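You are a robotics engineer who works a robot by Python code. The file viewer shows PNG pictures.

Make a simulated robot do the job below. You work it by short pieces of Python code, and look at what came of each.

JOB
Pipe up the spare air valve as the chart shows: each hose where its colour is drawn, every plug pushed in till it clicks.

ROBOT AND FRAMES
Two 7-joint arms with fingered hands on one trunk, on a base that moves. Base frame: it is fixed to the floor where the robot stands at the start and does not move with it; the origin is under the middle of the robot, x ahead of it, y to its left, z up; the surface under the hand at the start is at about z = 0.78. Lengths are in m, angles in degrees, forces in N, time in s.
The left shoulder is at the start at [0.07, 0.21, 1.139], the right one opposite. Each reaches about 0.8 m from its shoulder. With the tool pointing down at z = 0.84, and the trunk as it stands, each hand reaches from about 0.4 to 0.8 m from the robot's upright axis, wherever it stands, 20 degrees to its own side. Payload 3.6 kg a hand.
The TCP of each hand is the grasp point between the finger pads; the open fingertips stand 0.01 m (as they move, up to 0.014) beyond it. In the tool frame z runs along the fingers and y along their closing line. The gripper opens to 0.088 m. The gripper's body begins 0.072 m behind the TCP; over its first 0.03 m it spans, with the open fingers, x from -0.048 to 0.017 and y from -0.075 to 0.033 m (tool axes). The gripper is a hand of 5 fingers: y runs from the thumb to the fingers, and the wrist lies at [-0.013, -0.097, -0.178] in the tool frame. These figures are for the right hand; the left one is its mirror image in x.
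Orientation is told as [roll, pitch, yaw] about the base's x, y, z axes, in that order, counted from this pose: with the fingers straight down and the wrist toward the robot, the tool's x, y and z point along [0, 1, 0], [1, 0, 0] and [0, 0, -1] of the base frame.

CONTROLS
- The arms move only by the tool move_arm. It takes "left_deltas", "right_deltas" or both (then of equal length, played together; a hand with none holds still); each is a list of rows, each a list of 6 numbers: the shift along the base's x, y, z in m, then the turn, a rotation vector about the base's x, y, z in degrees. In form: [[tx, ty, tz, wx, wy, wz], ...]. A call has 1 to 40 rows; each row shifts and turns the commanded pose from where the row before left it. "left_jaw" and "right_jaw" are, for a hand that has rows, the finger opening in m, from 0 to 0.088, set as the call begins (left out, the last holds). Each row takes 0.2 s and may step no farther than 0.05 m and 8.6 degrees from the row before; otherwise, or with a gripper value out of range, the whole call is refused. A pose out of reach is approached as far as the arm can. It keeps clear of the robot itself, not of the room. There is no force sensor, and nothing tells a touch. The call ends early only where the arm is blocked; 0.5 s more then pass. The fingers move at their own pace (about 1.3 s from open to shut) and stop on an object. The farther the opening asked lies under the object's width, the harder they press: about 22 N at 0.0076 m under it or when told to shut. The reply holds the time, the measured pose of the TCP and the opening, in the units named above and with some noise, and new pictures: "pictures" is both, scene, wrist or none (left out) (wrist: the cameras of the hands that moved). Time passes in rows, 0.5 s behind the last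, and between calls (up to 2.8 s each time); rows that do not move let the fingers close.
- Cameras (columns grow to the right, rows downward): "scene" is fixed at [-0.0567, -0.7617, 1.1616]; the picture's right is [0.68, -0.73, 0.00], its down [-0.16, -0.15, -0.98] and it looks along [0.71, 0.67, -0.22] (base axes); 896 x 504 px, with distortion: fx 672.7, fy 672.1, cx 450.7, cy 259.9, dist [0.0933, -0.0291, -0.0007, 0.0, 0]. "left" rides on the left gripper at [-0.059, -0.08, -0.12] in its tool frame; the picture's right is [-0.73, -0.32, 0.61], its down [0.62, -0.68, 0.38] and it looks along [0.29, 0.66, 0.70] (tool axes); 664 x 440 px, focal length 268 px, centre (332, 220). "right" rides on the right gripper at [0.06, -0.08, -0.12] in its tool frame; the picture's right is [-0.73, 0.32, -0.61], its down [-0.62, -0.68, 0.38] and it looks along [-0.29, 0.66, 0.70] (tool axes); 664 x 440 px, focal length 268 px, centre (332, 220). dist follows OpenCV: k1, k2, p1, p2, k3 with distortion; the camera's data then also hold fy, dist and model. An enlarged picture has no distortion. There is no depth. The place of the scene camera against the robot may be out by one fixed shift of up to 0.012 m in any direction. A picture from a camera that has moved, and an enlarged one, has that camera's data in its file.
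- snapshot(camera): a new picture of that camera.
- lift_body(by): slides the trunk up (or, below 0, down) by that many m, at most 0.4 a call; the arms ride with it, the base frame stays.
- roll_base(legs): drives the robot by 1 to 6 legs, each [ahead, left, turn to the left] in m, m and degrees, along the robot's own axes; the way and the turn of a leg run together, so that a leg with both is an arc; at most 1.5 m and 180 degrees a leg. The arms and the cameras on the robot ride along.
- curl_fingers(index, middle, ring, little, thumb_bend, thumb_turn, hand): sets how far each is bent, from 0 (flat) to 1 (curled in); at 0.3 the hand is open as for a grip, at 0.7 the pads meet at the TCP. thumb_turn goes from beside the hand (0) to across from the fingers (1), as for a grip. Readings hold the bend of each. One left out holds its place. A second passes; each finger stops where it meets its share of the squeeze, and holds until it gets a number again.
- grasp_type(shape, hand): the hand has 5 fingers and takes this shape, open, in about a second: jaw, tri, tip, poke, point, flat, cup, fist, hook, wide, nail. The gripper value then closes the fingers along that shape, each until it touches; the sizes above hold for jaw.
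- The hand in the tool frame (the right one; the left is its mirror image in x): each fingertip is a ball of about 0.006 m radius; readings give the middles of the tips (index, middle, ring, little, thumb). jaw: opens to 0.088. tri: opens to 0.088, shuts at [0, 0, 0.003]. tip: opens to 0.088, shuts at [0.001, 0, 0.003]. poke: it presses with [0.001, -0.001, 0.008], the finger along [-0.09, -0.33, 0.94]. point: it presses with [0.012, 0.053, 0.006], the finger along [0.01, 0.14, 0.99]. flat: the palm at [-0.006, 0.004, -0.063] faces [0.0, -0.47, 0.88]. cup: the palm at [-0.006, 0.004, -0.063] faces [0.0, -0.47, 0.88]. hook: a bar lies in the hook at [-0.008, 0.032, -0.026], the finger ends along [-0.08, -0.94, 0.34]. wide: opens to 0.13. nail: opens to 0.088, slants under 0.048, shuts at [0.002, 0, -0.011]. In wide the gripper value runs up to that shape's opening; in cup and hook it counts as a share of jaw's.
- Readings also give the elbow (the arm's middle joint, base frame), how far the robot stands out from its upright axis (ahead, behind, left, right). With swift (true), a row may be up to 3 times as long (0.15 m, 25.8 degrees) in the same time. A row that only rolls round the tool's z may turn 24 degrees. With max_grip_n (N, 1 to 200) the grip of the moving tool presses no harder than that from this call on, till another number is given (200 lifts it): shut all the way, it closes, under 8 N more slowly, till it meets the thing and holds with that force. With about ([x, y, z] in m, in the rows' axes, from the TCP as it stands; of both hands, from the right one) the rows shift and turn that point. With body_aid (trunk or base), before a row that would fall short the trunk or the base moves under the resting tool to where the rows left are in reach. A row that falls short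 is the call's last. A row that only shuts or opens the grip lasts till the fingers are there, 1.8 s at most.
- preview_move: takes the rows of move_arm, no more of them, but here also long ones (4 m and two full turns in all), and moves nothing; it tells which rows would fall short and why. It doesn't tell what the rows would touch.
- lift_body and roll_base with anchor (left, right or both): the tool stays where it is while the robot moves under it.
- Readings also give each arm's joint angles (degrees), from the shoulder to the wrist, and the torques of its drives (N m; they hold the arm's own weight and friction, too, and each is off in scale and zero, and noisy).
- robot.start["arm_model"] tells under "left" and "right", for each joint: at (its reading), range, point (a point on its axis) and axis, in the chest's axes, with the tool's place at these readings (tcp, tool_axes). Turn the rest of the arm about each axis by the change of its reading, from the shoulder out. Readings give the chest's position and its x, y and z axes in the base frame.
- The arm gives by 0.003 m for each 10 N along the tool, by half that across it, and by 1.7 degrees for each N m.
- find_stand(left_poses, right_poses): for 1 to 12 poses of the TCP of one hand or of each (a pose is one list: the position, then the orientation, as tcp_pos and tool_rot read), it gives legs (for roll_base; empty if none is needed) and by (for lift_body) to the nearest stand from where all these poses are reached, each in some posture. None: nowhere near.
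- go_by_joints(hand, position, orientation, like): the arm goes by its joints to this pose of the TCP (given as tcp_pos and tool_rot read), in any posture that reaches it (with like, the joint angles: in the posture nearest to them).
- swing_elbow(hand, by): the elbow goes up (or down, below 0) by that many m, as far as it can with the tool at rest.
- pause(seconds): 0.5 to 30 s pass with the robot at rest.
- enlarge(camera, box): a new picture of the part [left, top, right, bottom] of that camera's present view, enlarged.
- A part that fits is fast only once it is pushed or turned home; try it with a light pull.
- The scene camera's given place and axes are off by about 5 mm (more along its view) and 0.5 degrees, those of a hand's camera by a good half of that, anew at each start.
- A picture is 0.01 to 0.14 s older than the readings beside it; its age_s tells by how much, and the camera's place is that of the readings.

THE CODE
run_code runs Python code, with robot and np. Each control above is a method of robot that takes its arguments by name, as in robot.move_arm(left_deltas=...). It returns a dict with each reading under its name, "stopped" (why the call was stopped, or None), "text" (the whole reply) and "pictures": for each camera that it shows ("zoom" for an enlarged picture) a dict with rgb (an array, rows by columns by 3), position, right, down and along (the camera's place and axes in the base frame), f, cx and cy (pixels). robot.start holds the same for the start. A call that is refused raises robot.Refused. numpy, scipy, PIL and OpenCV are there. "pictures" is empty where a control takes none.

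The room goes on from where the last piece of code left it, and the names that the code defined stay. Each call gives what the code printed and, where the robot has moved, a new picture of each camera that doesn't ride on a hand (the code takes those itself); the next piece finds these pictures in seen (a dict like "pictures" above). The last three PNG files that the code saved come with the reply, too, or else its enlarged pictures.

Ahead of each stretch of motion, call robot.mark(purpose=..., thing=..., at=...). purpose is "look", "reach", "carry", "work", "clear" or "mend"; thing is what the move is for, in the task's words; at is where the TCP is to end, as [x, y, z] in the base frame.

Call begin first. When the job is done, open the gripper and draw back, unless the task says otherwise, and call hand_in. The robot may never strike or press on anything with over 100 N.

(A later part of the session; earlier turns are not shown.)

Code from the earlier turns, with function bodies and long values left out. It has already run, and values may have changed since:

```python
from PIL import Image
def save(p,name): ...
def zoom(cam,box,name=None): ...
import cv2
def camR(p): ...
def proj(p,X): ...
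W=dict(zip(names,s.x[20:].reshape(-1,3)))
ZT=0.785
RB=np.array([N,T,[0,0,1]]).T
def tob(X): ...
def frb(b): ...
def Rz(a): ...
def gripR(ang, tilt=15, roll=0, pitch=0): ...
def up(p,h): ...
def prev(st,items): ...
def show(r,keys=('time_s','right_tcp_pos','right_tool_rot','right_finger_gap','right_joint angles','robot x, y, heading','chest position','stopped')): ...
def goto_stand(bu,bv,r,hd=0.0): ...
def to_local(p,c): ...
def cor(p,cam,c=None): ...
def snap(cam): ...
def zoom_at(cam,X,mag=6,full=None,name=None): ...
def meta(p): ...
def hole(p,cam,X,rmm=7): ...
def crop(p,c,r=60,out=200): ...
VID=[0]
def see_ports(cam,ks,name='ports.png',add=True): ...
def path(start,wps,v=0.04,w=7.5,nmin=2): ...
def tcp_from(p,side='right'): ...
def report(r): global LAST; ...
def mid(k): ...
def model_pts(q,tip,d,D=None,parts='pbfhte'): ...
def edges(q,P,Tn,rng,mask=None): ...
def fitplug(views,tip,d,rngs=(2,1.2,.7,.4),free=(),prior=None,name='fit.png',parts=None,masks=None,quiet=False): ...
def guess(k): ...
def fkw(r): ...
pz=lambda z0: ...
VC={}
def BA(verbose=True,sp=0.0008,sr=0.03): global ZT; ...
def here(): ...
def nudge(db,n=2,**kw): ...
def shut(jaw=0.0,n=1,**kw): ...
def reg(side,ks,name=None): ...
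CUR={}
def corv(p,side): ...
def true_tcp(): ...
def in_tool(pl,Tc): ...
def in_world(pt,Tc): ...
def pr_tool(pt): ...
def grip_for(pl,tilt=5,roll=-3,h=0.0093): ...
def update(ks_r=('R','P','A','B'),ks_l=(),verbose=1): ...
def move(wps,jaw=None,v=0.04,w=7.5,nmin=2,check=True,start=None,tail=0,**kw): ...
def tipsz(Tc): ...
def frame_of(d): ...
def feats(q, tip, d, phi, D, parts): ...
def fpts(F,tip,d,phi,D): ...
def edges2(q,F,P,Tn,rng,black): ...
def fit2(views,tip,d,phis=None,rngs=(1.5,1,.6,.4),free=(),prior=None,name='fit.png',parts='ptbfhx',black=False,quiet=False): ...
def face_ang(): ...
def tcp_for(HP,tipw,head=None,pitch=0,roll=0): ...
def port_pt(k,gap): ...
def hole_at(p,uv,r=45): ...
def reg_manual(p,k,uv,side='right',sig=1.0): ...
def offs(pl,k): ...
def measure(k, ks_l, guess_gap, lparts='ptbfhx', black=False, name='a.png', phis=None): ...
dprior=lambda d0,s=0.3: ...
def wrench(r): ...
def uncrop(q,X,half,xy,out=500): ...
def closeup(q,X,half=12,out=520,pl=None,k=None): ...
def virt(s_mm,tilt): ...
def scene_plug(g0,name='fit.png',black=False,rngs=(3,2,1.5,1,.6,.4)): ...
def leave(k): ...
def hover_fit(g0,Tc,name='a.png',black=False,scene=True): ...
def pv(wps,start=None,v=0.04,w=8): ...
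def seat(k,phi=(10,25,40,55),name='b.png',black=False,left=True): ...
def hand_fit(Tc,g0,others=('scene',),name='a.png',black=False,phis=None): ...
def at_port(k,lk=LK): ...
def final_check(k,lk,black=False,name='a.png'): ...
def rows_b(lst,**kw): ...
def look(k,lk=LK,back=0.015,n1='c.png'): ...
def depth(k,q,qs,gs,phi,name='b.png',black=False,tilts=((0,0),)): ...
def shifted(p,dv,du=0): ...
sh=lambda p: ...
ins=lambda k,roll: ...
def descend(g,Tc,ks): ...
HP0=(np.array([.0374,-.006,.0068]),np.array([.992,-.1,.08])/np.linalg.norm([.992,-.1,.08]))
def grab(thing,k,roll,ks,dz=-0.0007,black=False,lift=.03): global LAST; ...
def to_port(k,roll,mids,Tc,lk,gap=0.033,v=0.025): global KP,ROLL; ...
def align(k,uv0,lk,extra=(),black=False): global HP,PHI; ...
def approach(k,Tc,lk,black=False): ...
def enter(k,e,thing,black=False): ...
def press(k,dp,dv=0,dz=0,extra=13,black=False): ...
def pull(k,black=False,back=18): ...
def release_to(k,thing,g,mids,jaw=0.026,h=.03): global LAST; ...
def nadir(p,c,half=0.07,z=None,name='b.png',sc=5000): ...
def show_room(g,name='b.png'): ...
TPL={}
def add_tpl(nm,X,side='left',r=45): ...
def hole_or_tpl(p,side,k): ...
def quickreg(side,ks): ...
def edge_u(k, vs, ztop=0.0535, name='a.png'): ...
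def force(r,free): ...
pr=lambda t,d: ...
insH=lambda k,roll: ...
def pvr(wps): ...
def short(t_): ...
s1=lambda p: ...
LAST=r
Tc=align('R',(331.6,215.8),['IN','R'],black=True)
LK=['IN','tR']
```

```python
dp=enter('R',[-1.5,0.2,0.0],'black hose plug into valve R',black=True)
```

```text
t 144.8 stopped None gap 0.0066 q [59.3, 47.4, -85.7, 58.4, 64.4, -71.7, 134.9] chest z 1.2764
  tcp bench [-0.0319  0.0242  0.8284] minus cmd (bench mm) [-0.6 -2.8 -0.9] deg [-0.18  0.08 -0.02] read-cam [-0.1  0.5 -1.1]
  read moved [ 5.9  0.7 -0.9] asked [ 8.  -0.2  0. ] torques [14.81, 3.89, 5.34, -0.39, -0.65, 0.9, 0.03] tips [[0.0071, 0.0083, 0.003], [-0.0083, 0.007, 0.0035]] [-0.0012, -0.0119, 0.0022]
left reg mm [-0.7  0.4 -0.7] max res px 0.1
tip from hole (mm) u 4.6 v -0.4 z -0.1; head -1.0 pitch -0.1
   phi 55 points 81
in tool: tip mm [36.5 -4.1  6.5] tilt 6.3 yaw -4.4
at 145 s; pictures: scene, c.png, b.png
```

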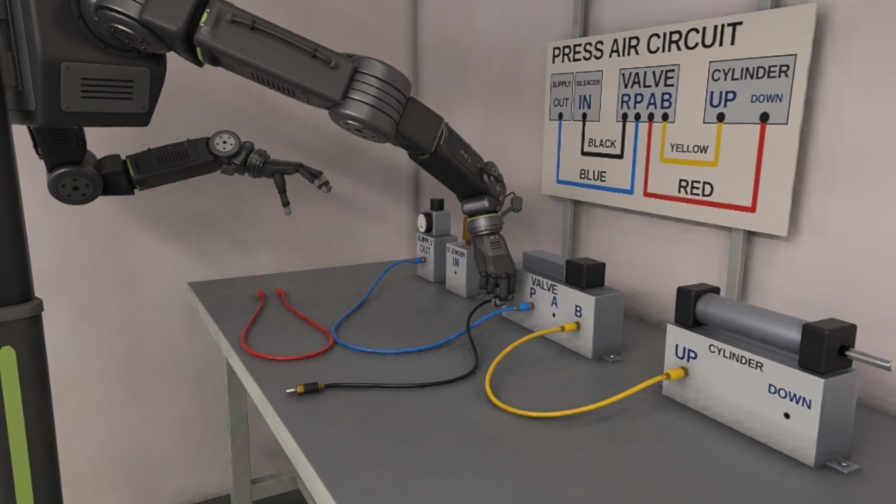

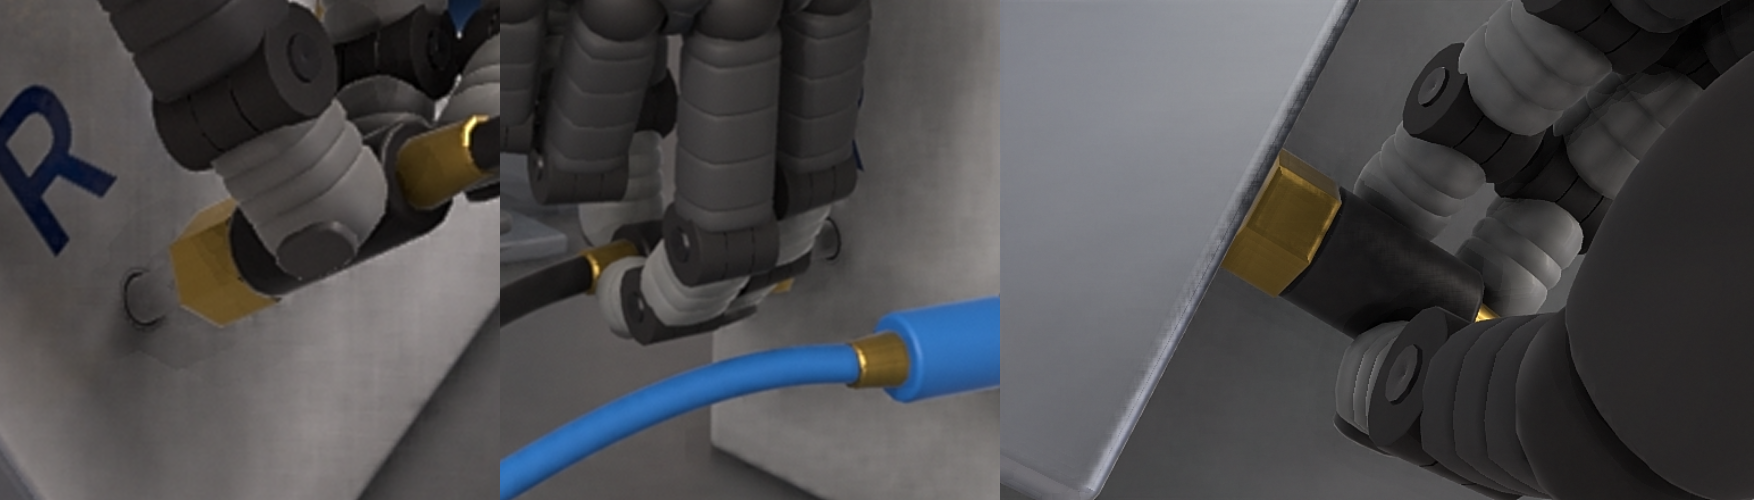

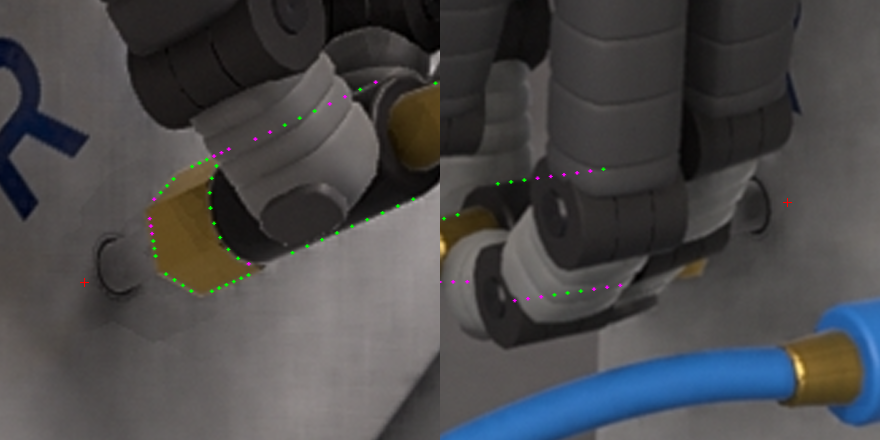

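```python
dp,H=press('R',dp,dv=0.8,dz=0.6,black=True)
```

```text
t 147.2 stopped None gap 0.0009 q [60.3, 42.6, -84.7, 48.2, 65.5, -71.5, 129.3] chest z 1.2769
  tcp bench [-0.0159  0.0211  0.8298] minus cmd (bench mm) [-7.  -7.2 -0.2] deg [-0.44  0.51 -0.36] read-cam [ 1.5 -0.7  0.5]
  read moved [17.9 -3.7  3. ] asked [22.4  1.4  0.6] torques [21.55, -1.14, 7.41, 1.28, -0.76, 4.2, 0.15] tips [[0.0103, 0.0067, 0.0043], [-0.0039, 0.009, 0.004]] [-0.0081, -0.0109, 0.0026]
weak mark tR 0.37363842
left reg mm [-0.5  1.7  0.7] max res px 0.0
tip from hole (mm) u 14.0 v -0.2 z 0.1; head 1.4 pitch 0.6
   phi 52 points 83
in tool: tip mm [28.  -6.3  8.9] tilt 6.1 yaw -7.3
at 147 s; pictures: scene, c.png, b.png
```

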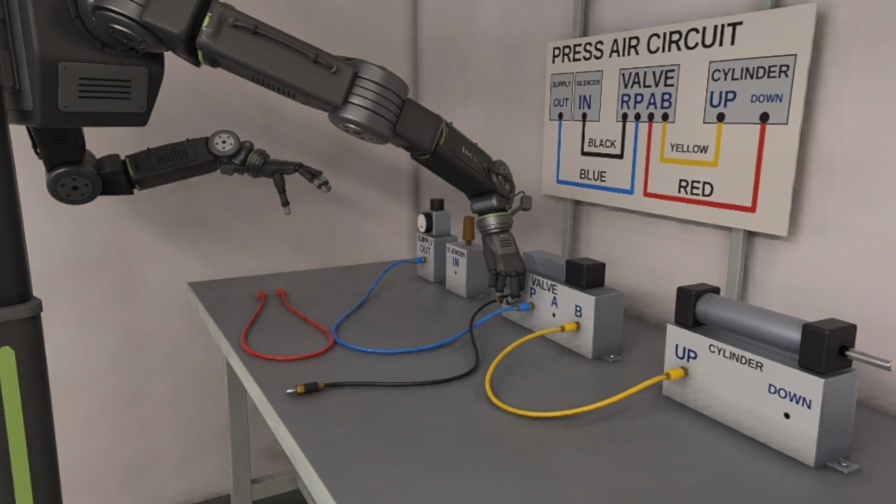

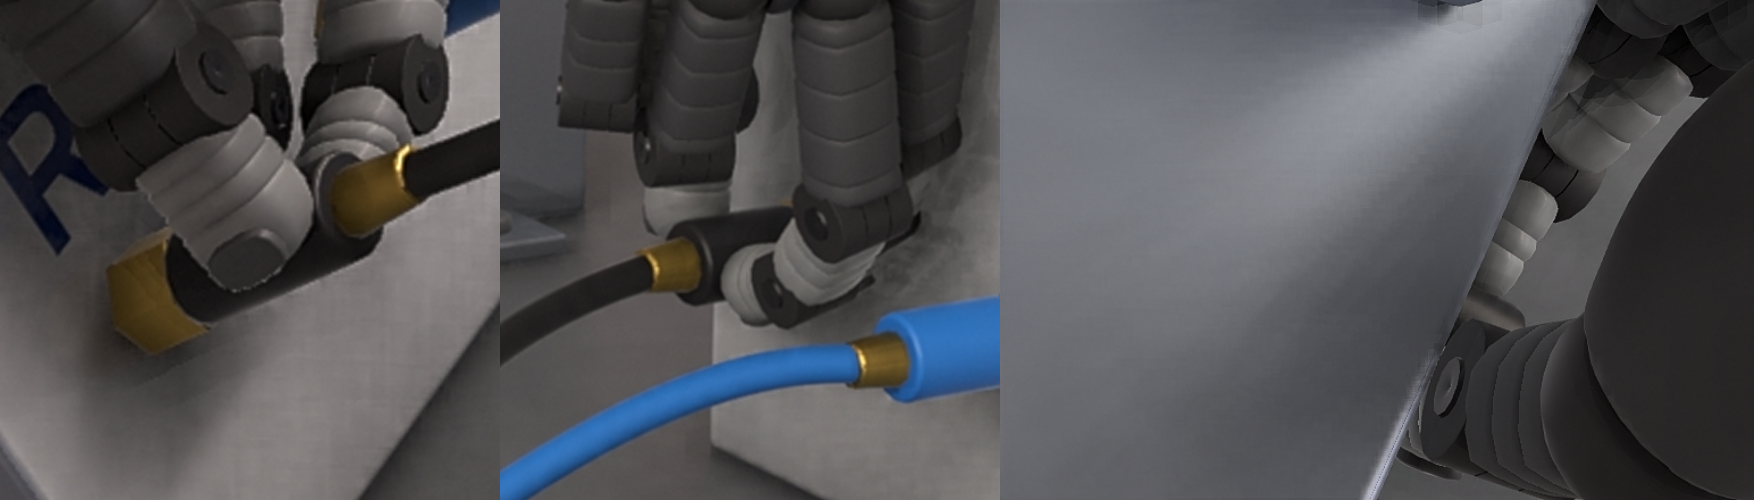

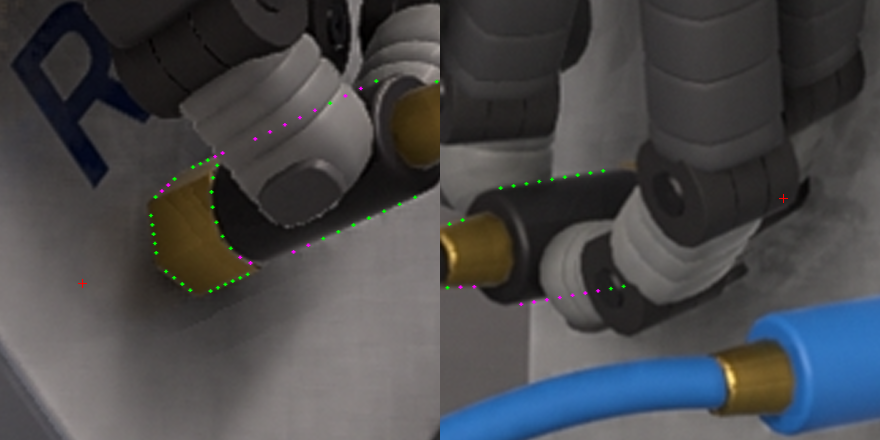

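```python
LK=['IN']
dp=pull('R',black=True,back=16)
```

```text
t 148.5 stopped None gap 0.0006 q [59.6, 46.1, -84.7, 55.7, 64.0, -71.9, 133.7] chest z 1.2773
  tcp bench [-0.0211  0.0243  0.8302] minus cmd (bench mm) [ 3.8 -4.1  0.2] deg [-0.19 -0.23 -0.26] read-cam [ 0.9  0.1 -0.1]
  read moved [-6.   3.8 -0.2] asked [-16.   0.   0.] torques [7.97, 0.44, 3.12, 3.38, 1.82, -0.72, -0.59] tips [[0.0107, 0.0085, 0.0042], [-0.0039, 0.009, 0.004]] [-0.0031, -0.0102, 0.0025]
left reg mm [-0.1  0.9 -0.2] max res px 0.0
tip from hole (mm) u 14.1 v -0.6 z 0.3; head -1.9 pitch 2.0
   phi 51 points 83
in tool: tip mm [34.2 -2.9  8.4] tilt 4.4 yaw -4.3
at 149 s; pictures: scene, c.png, b.png
```

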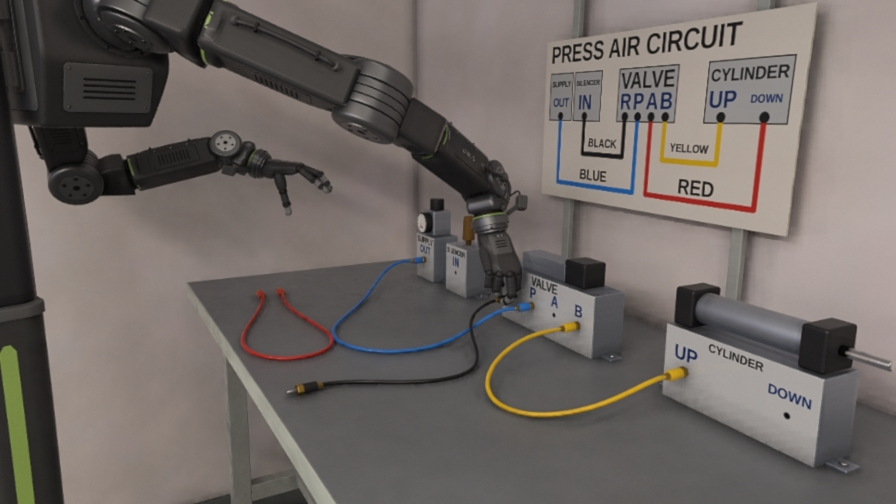

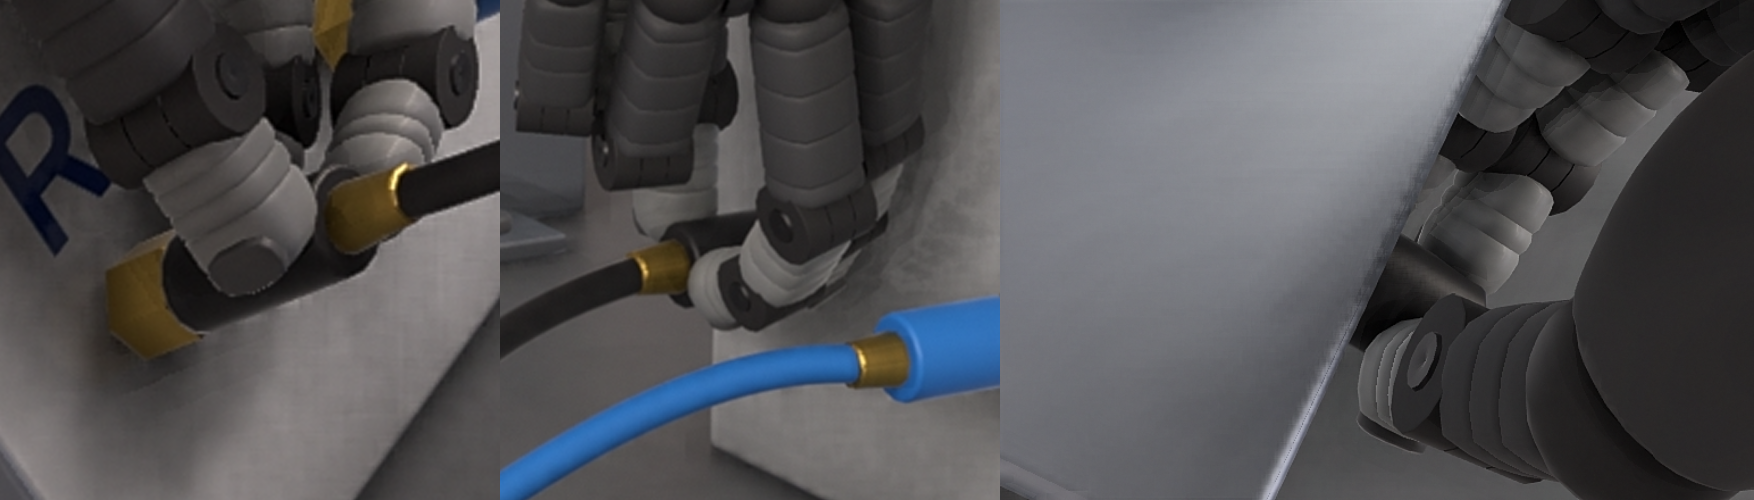

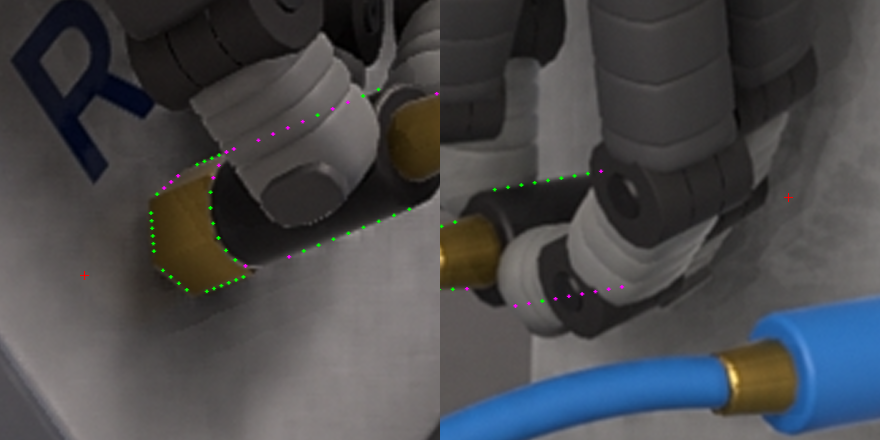

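```python
z=zoom('scene',[250,345,400,430],'a.png')
```

```text
at 149 s; pictures: a.png
```

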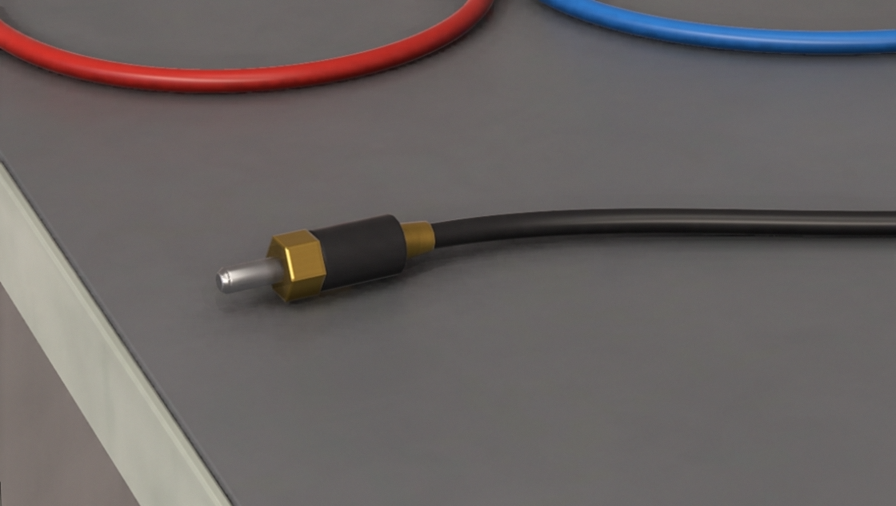

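```python
qz=cor(z,'scene')
def ray_z(q,uv,zz):
    d=np.array(q['along'])+np.array(q['right'])*(uv[0]-q['cx'])/q['f']+np.array(q['down'])*(uv[1]-q['cy'])/q['f']
    p=np.array(q['position']); return p+d*(zz-p[2])/d[2]
A_=ray_z(qz,(221,282),ZT+.0073); B_=ray_z(qz,(434,235),ZT+.0068)
print(tob(A_),tob(B_),np.linalg.norm(A_-B_))
d_=(A_-B_)/np.linalg.norm(A_-B_)
plk2=scene_plug((A_,d_),'fit.png',black=True)
# hose course
s=seen['scene']
print(s.keys())
```

```text
[-0.443  -0.1121  0.789 ] [-0.393  -0.1075  0.7885] 0.050199728520539263
tip [-0.4427 -0.1136  0.7897] head -170.7 pitch 2.1 phi 23 score 0.29 {} sd [0.26 0.26 0.14 0.78 0.34]
dict_keys(['position', 'right', 'down', 'along', 'f', 'cx', 'cy', 'fy', 'dist', 'model', 'age_s', 'rgb'])
at 149 s; pictures: fit.png
```

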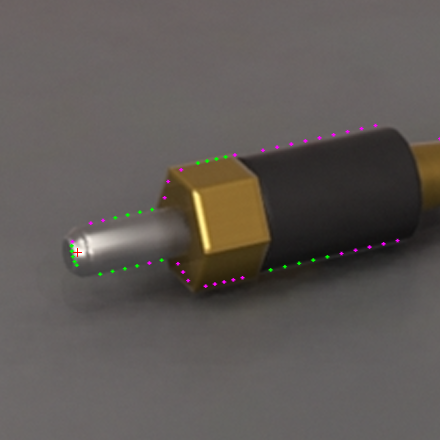

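```python
quickreg('left',['IN'])
X=plk2[0]-plk2[1]*.025
try:
    zl=zoom_at('left',X,6,name='a.png'); ql=corv(zl,'left')
    zs=zoom_at('scene',X,6); 
    pl=fit2([cor(zs,'scene'),ql],plk2[0],plk2[1],phis=[10,25,40,55],rngs=(3,2,1.5,1,.6,.4),name='fit.png',black=True)
except Exception as ex: print(ex)
save('c.png',snap('left')) if False else None
p=robot.snapshot(camera='left')['pictures']['left']; Image.fromarray(p['rgb']).save('c.png')
```

```text
left reg mm [-0.1  0.9 -0.2] max res px 0.0
'NoneType' object is not subscriptable
at 149 s; pictures: c.png
```

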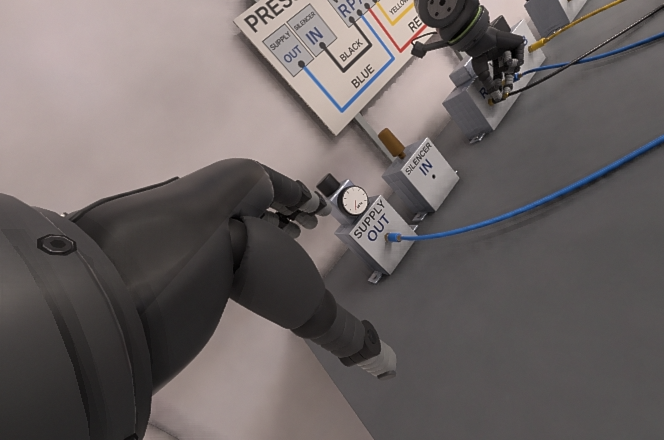

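```python
dd=RB@Rz(186)@np.array([1.,0,0]); plk2=(plk2[0],dd)
g=grip_for(plk2,h=.009); print(tob(g[0]))
mids=[(frb([-0.2,-0.02,.90]),gripR(60,5,8)),(frb([-0.33,-0.08,.88]),gripR(130,5,0))]
print(pv([leave('R')]+mids+[up(g,.03),g]))
m2=[up(g,.03),(frb([-0.33,-0.03,.86]),gripR(120,5,5)),(frb([-0.22,0.12,.86]),gripR(50,5,20))]
for roll in (36,42,48):
    print(roll,pv([leave('R')]+mids+[up(g,.03),g]+m2+[tcp_for(HP0,port_pt('IN',.033),pitch=.5,roll=roll),tcp_for(HP0,port_pt('IN',-.03),pitch=.5,roll=roll)]))
```

```text
[-0.4049 -0.1096  0.7907]
every row is in reach
36 every row is in reach
42 every row is in reach
48 every row is in reach
at 149 s; pictures: scene
```

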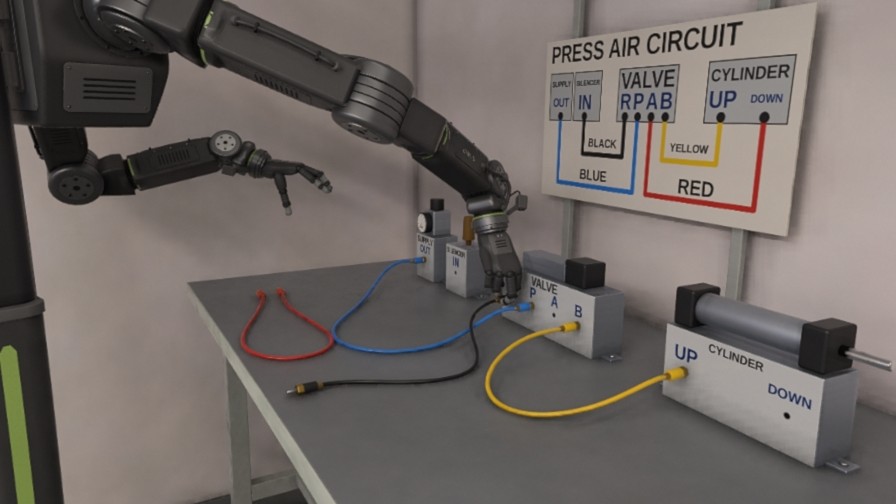

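```python
r=release_to('R','black hose, second plug',g,mids)
p=robot.snapshot(camera='right')['pictures']['right']; Image.fromarray(p['rgb']).save('c.png')
quickreg('left',['IN','tR']); seat('R',black=True)
```

```text
every row is in reach
t 156.4 stopped None gap 0.0274 q [62.1, 96.4, -132.3, 94.2, -20.8, 42.7, 37.8] chest z 1.2776
  tcp bench [-0.4062 -0.1094  0.8214] minus cmd (bench mm) [-1.3  0.2  0.7] deg [ 0.06  0.11 -0.09] read-cam [ 0.5 -0.2 -0.8]
left reg mm [-0.8  1.8  1.1] max res px 0.4
R tip from hole (mm) u 13.5 v -0.0 z 0.1; head -1.3 pitch 1.0
at 156 s; pictures: scene, c.png, b.png
```

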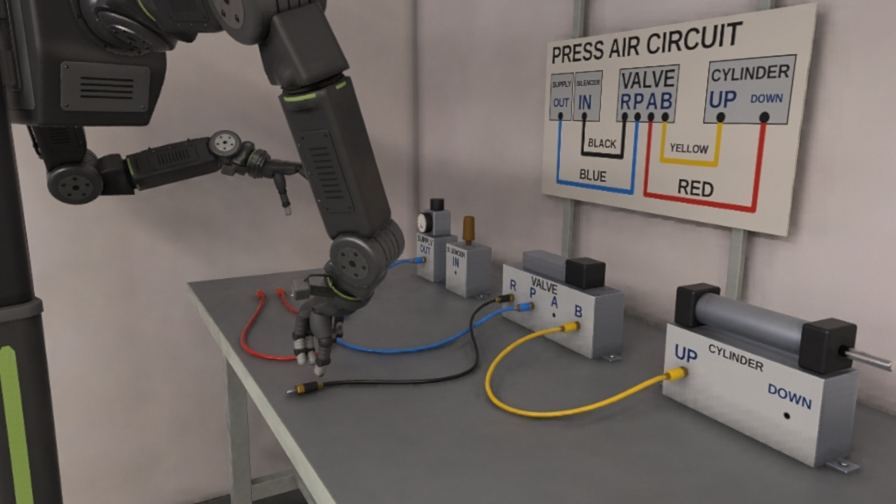

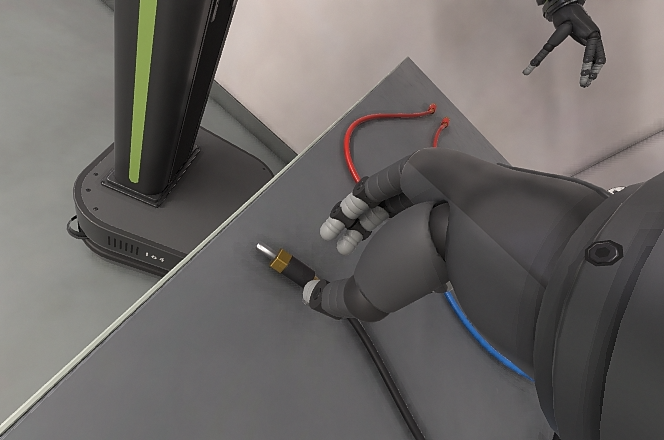

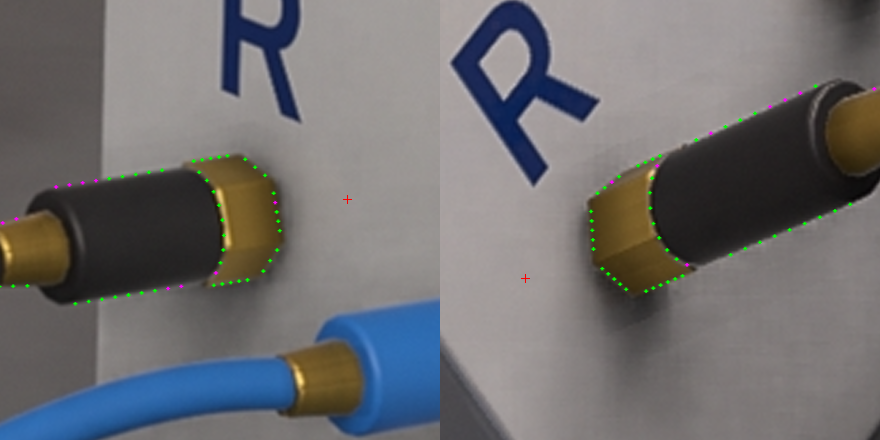

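```python
def noreg(side='right'):
    full=snap(side); c0=np.zeros(6); c0[:3]=0.5*camR(full).T@(np.array(LAST[side+'_tcp_pos'])-tcp_from(full,side)[0])
    VID[0]+=1; CUR[side]=(side,VID[0]); VC[CUR[side]]=c0
    return true_tcp() if side=='right' else None
Tc=noreg(); print(tob(Tc[0]))
pl=hover_fit(plk2,Tc,'a.png',black=True)
plm=hover_fit(pl,Tc,'c.png',black=True,scene=False)
```

```text
[-0.4059 -0.1094  0.821 ]
tip [-0.4429 -0.1104  0.7884] head -173.1 pitch 1.9 phi 2 score 0.52 {} sd [0.03 0.03 0.03 0.11 0.11]
tip [-0.4429 -0.1104  0.7883] head -174.0 pitch 0.6 phi 2 score 0.58 {} sd [0.07 0.15 0.25 0.26 0.39]
at 156 s; pictures: a.png, c.png
```

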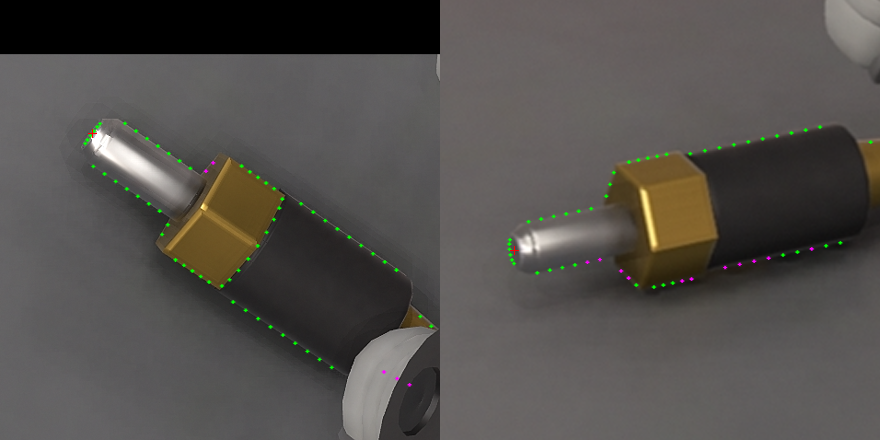

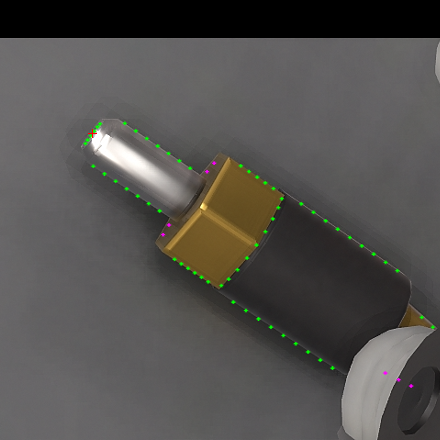

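```python
g=grip_for(pl,h=.0083)
r=move([up(g,.022),up(g,.005),g],v=0.014,start=Tc,tail=0)
Tc=noreg(); e=Tc[0]-g[0]; print('true-goal bench',np.round(e@RB*1000,1),'tool',np.round(Tc[1].T@e*1000,1),r['right_fingertips']); tipsz(Tc)
H_,pl_=hand_fit(Tc,in_tool(pl,Tc),others=(),black=True,name='c.png')
print('wanted',in_tool(pl,g))
zoom('right',[255,205,381,304],'a.png')
```

```text
t 157.8 stopped None gap 0.0274 q [59.7, 88.7, -136.5, 89.0, -9.1, 40.7, 27.8] chest z 1.2777
  tcp bench [-0.4048 -0.1065  0.7912] minus cmd (bench mm) [ 0.4 -0.6  1.2] deg [-0.1  -0.22  0.14] read-cam [ 0.  -1.3 -0.8]
true-goal bench [ 0.7 -1.2  0.8] tool [-0.4 -1.2 -0.9] [[0.0072, 0.0194, 0.0027], [-0.0072, 0.0194, 0.0027], [-0.0203, -0.0054, -0.0474], [-0.0293, -0.007, -0.0519], [0.0004, -0.0197, 0.0014]]
tip centres over table mm [8.  6.8 6.8]
tip [-0.4428 -0.1107  0.7881] head -173.8 pitch 0.6 phi 5 score 0.64 {} sd [0.08 0.19 0.26 0.32 0.41]
in tool: tip mm [38.1  1.   5.9] tilt 4.3 yaw 0.8
wanted (array([ 0.0377, -0.0001,  0.0049]), array([0.9985, 0.0017, 0.0543]))
at 158 s; pictures: scene, c.png, a.png
```

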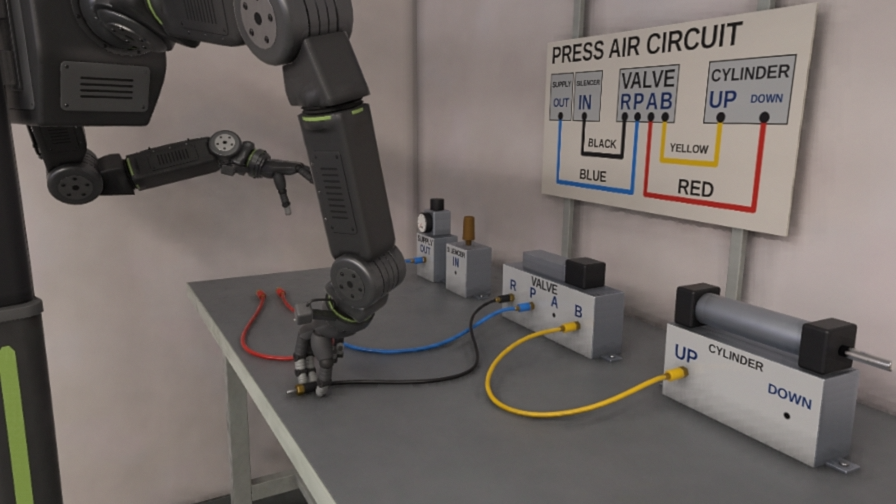

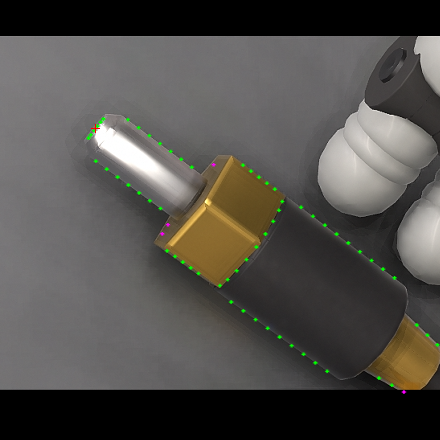

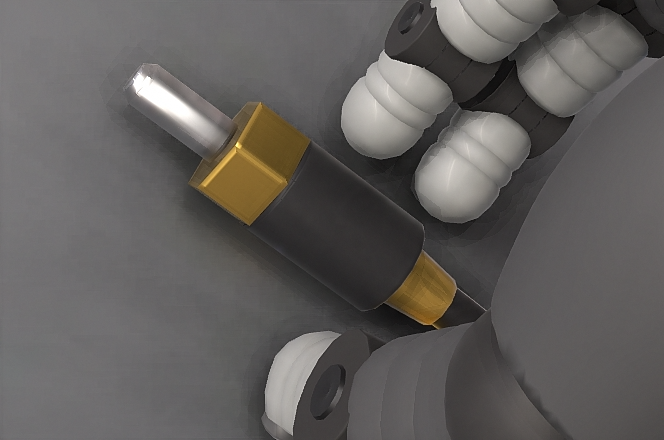

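```python
_update=update
def update(ks_r=(),ks_l=(),verbose=1):
    if not ks_r and not ks_l: return noreg()
    return _update(ks_r,ks_l,verbose)
Tc,HP=grab('black hose, second plug to silencer IN','IN',40,(),dz=-0.001,black=True)
```

```text
t 159.0 stopped None gap 0.0045 q [60.0, 89.0, -136.4, 89.3, -10.0, 40.3, 28.7] chest z 1.2773
  tcp bench [-0.4039 -0.1075  0.7922] minus cmd (bench mm) [ 1.3 -1.6  2.2] deg [-0.6  -0.38 -0.07] read-cam [-1.  -0.2 -0.5]
[0.0065, 0.0101, 0.0035] [-0.0068, 0.0042, 0.0043] [-0.0007, -0.0174, 0.0046]
t 161.2 stopped None gap 0.0037 q [58.5, 95.0, -129.4, 94.0, -20.0, 41.9, 36.8] chest z 1.2798
  tcp bench [-0.4028 -0.1077  0.8206] minus cmd (bench mm) [ 1.8  0.2 -1.3] deg [0.44 0.19 0.16] read-cam [-1.   1.3 -2.2]
[0.0075, 0.0073, 0.0041] [-0.0068, 0.0042, 0.0043] [-0.0005, -0.0146, 0.0035]
tip [-0.4428 -0.1145  0.8162] head -174.4 pitch 0.6 phi 21 score 0.51 {} sd [0.03 0.03 0.03 0.15 0.12]
in tool: tip mm [39.5 -2.6  6.5] tilt 4.3 yaw 1.4
at 161 s; pictures: scene, b.png, a.png
```

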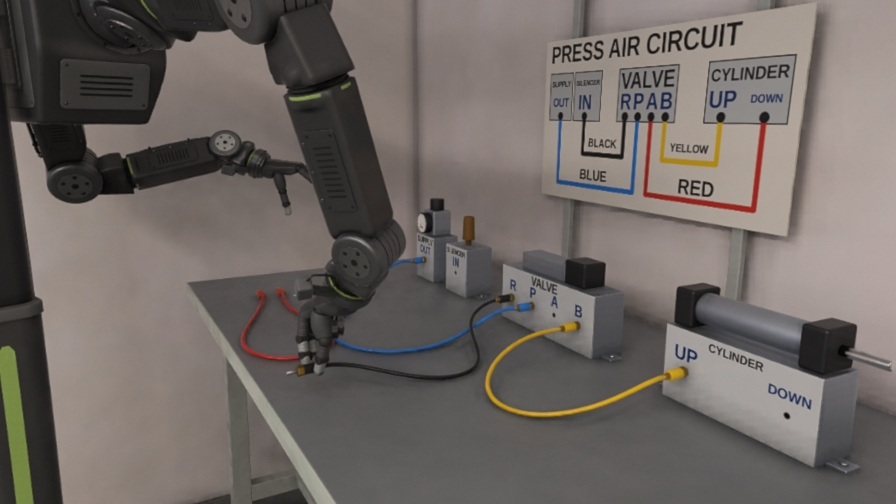

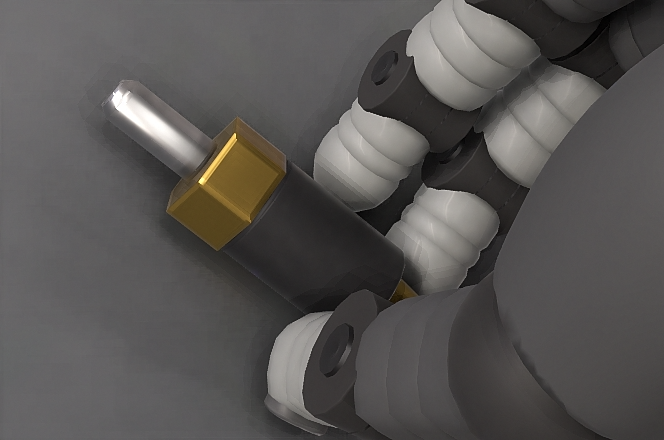

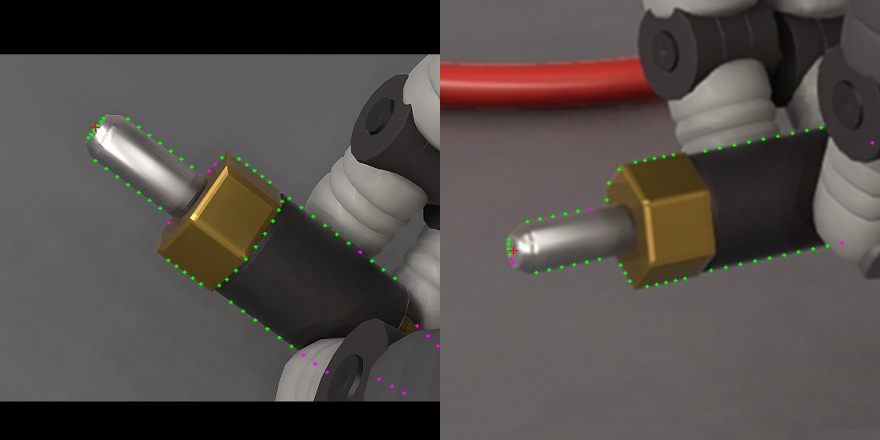

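```python
Xc=Tc[0]+Tc[1]@np.array([.06,-.08,-.12]); z1=zoom_at('scene',Xc,6); q1=cor(z1,'scene')
im=z1['rgb'].copy(); c=proj(q1,Xc); sc=q1['f']/((Xc-q1['position'])@q1['along'])
cv2.circle(im,(int(c[0]),int(c[1])),int(sc*.015),(0,255,0),1); Image.fromarray(im).save('a.png')
Xs=W['IN']+RB@np.array([.03,0,.115]); z2=zoom_at('scene',Xs,6); q2=cor(z2,'scene'); im=z2['rgb'].copy(); c=proj(q2,Xs); sc=q2['f']/((Xs-q2['position'])@q2['along'])
cv2.circle(im,(int(c[0]),int(c[1])),int(sc*.012),(0,255,0),1); Image.fromarray(im).save('b.png')
for roll in (30,36,42,48):
    t=tcp_for(HP,port_pt('IN',-.024),pitch=.5,roll=roll); print(roll,np.round((t[0]+t[1]@np.array([.06,-.08,-.12])-W['IN'])@RB*1000))
m2=[(frb([-0.34,-0.03,.855]),gripR(120,5,5)),(frb([-0.22,0.13,.86]),gripR(50,5,20))]
for roll in (24,30,36,42,48):
    print(roll,pv(m2+[tcp_for(HP,port_pt('IN',.033),pitch=.5,roll=roll),tcp_for(HP,port_pt('IN',-.03),pitch=.5,roll=roll)])[:200])
```

```text
30 [ 32.   3. 149.]
36 [ 32. -12. 149.]
42 [ 32. -28. 147.]
48 [ 32. -43. 143.]
24 every row is in reach
30 every row is in reach
36 every row is in reach
42 every row is in reach
48 every row is in reach
at 161 s; pictures: scene, a.png, b.png
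```

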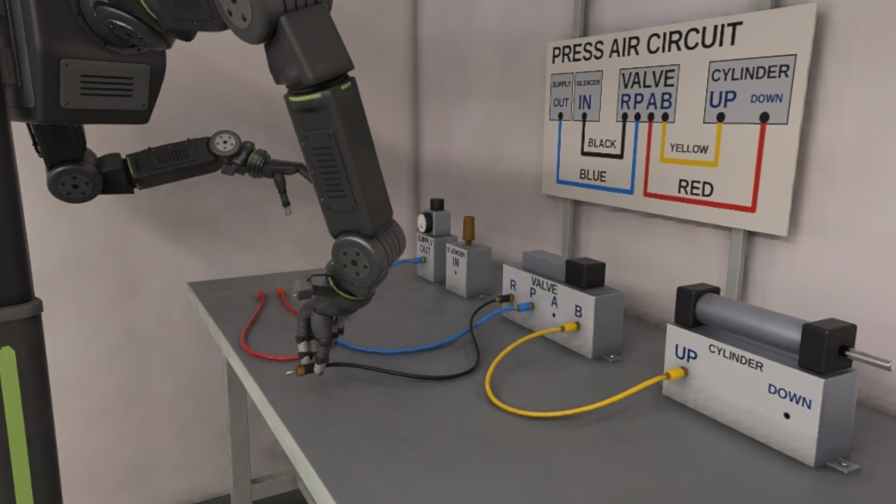

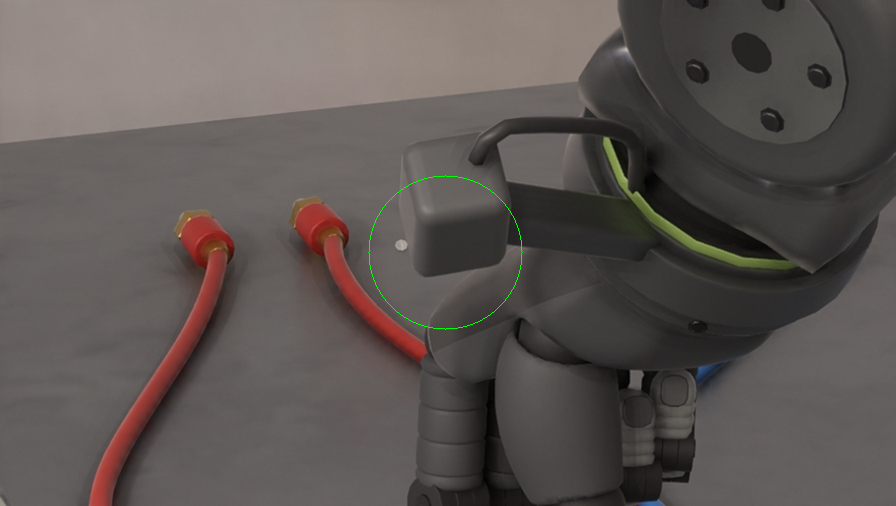

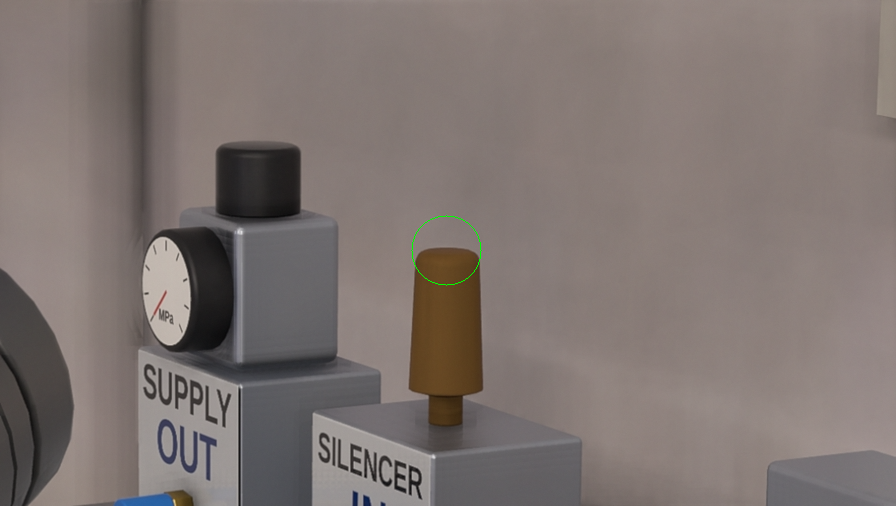

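```python
zh,uv=to_port('IN',33,m2,Tc,['IN'],v=0.028)
```

```text
every row is in reach
t 168.3 stopped None gap 0.0035 q [66.7, 34.9, -100.1, 69.7, 71.7, -62.8, 152.7] chest z 1.2811
  tcp bench [-0.0772  0.2334  0.8249] minus cmd (bench mm) [-4.5  2.2 -1.6] deg [-0.05  0.01 -0.23] read-cam [ 1.2  1.  -0.3]
[[0.0075, 0.0073, 0.0041], [-0.0068, 0.0042, 0.0043], [-0.0211, -0.0037, -0.0552], [-0.0311, -0.0052, -0.0583], [-0.0005, -0.0146, 0.0035]]
left reg mm [ 0.6  0.7 -0.1] max res px 0.0
predicted [330.8683 220.4738]
at 168 s; pictures: scene, b.png, c.png, a.png
```

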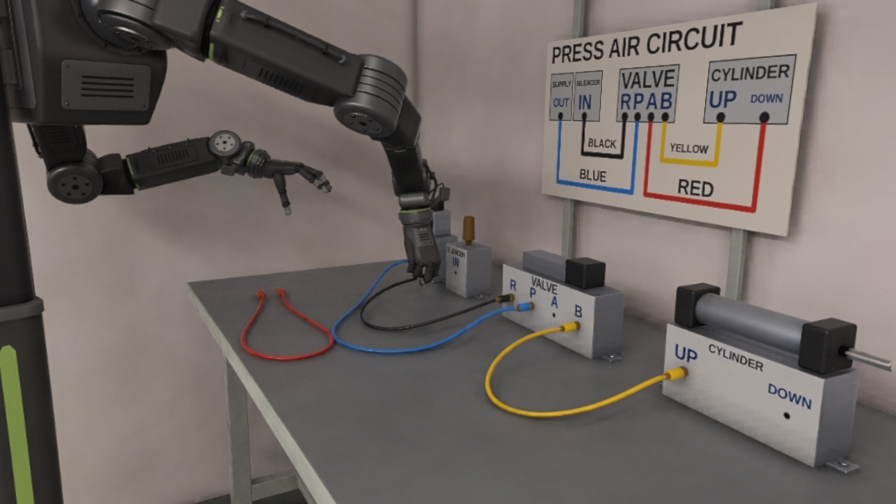

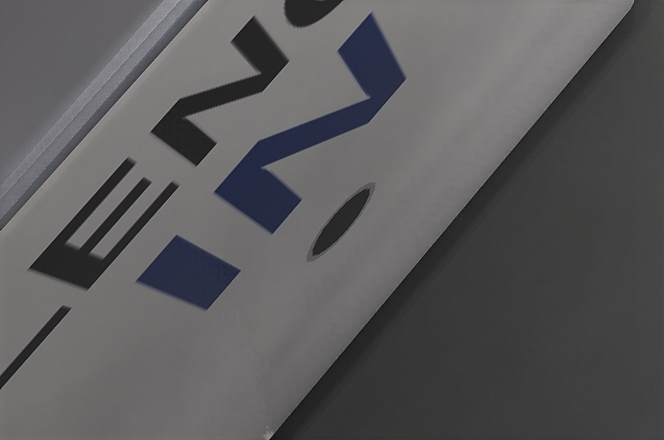

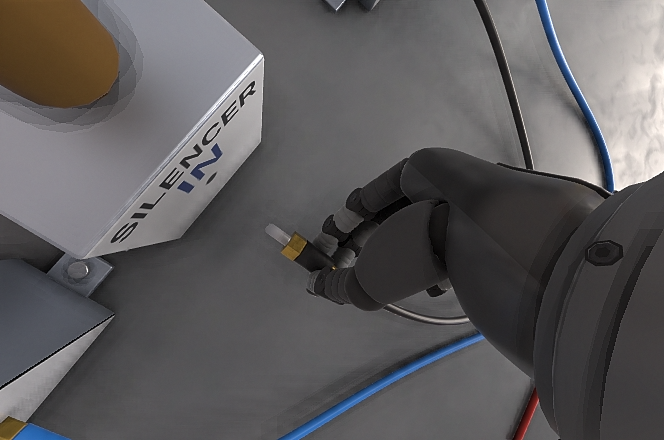

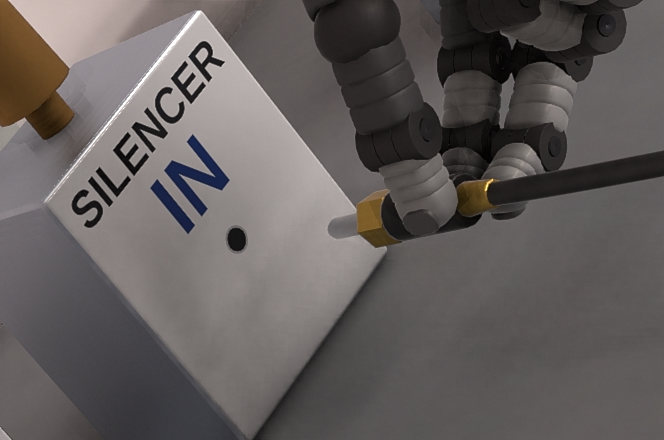

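```python
Tc=align('IN',(341.5,222),['IN'],black=True)
add_tpl('tI',W['IN']+RB@np.array([0,0.022,0.040]),r=40)
Image.fromarray(TPL['tI'][1]).resize((320,320)).save('b.png')
LK=['tI','tR']
```

```text
hole IN [340.9921 222.1107] 1333
left IN [-2.2 -2.2] 366
tip [-0.0369  0.2396  0.8238] head 1.8 pitch 0.9 phi 43 score 0.47 {} sd [0.02 0.02 0.02 0.09 0.09]
in tool: tip mm [39.3 -3.2  7.2] tilt 5.0 yaw -0.5
tip from hole (mm) u -36.9 v 3.3 z -1.9; head 1.7 pitch 0.9
at 168 s; pictures: portsl.png, c.png, b.png
```

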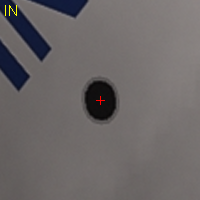

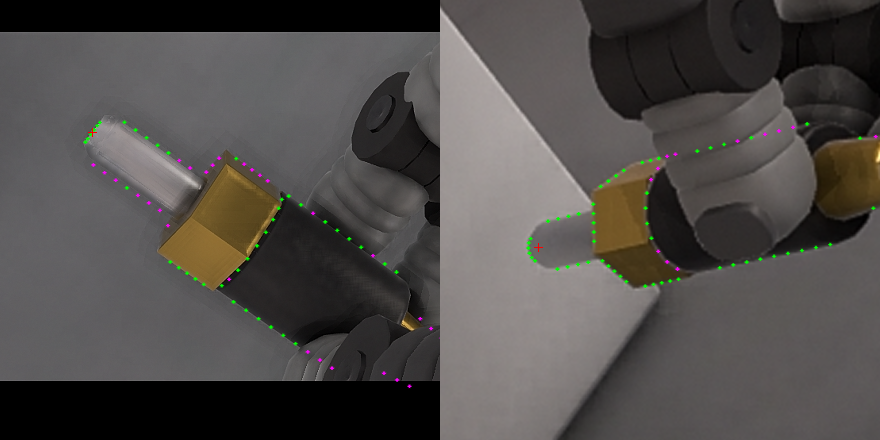

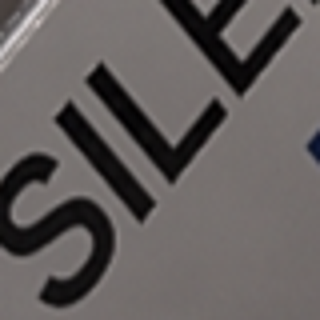

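```python
pl,e=approach('IN',(Tc[0]+RB@np.array([0.001,-0.001,0]),Tc[1]),LK,black=True)
```

```text
t 170.0 stopped None gap 0.0035 q [66.4, 30.3, -97.5, 57.4, 75.5, -63.3, 144.6] chest z 1.2811
  tcp bench [-0.0417  0.2305  0.8257] minus cmd (bench mm) [ 1.1 -1.2 -1.3] deg [-0.08 -0.03  0.29] read-cam [-0.3 -0.1  0.8]
[14.44, 1.53, 4.39, -0.35, -0.12, 0.13, -0.1]
left reg mm [0.7 0.4 0.6] max res px 0.2
by readings: tip from hole (mm) u -2.1 v -1.2 z -0.6; head 0.3 pitch 0.5
by pictures: tip from hole (mm) u -2.7 v 0.1 z -0.8; head 0.9 pitch 1.1
at 170 s; pictures: scene, a.png, b.png
```

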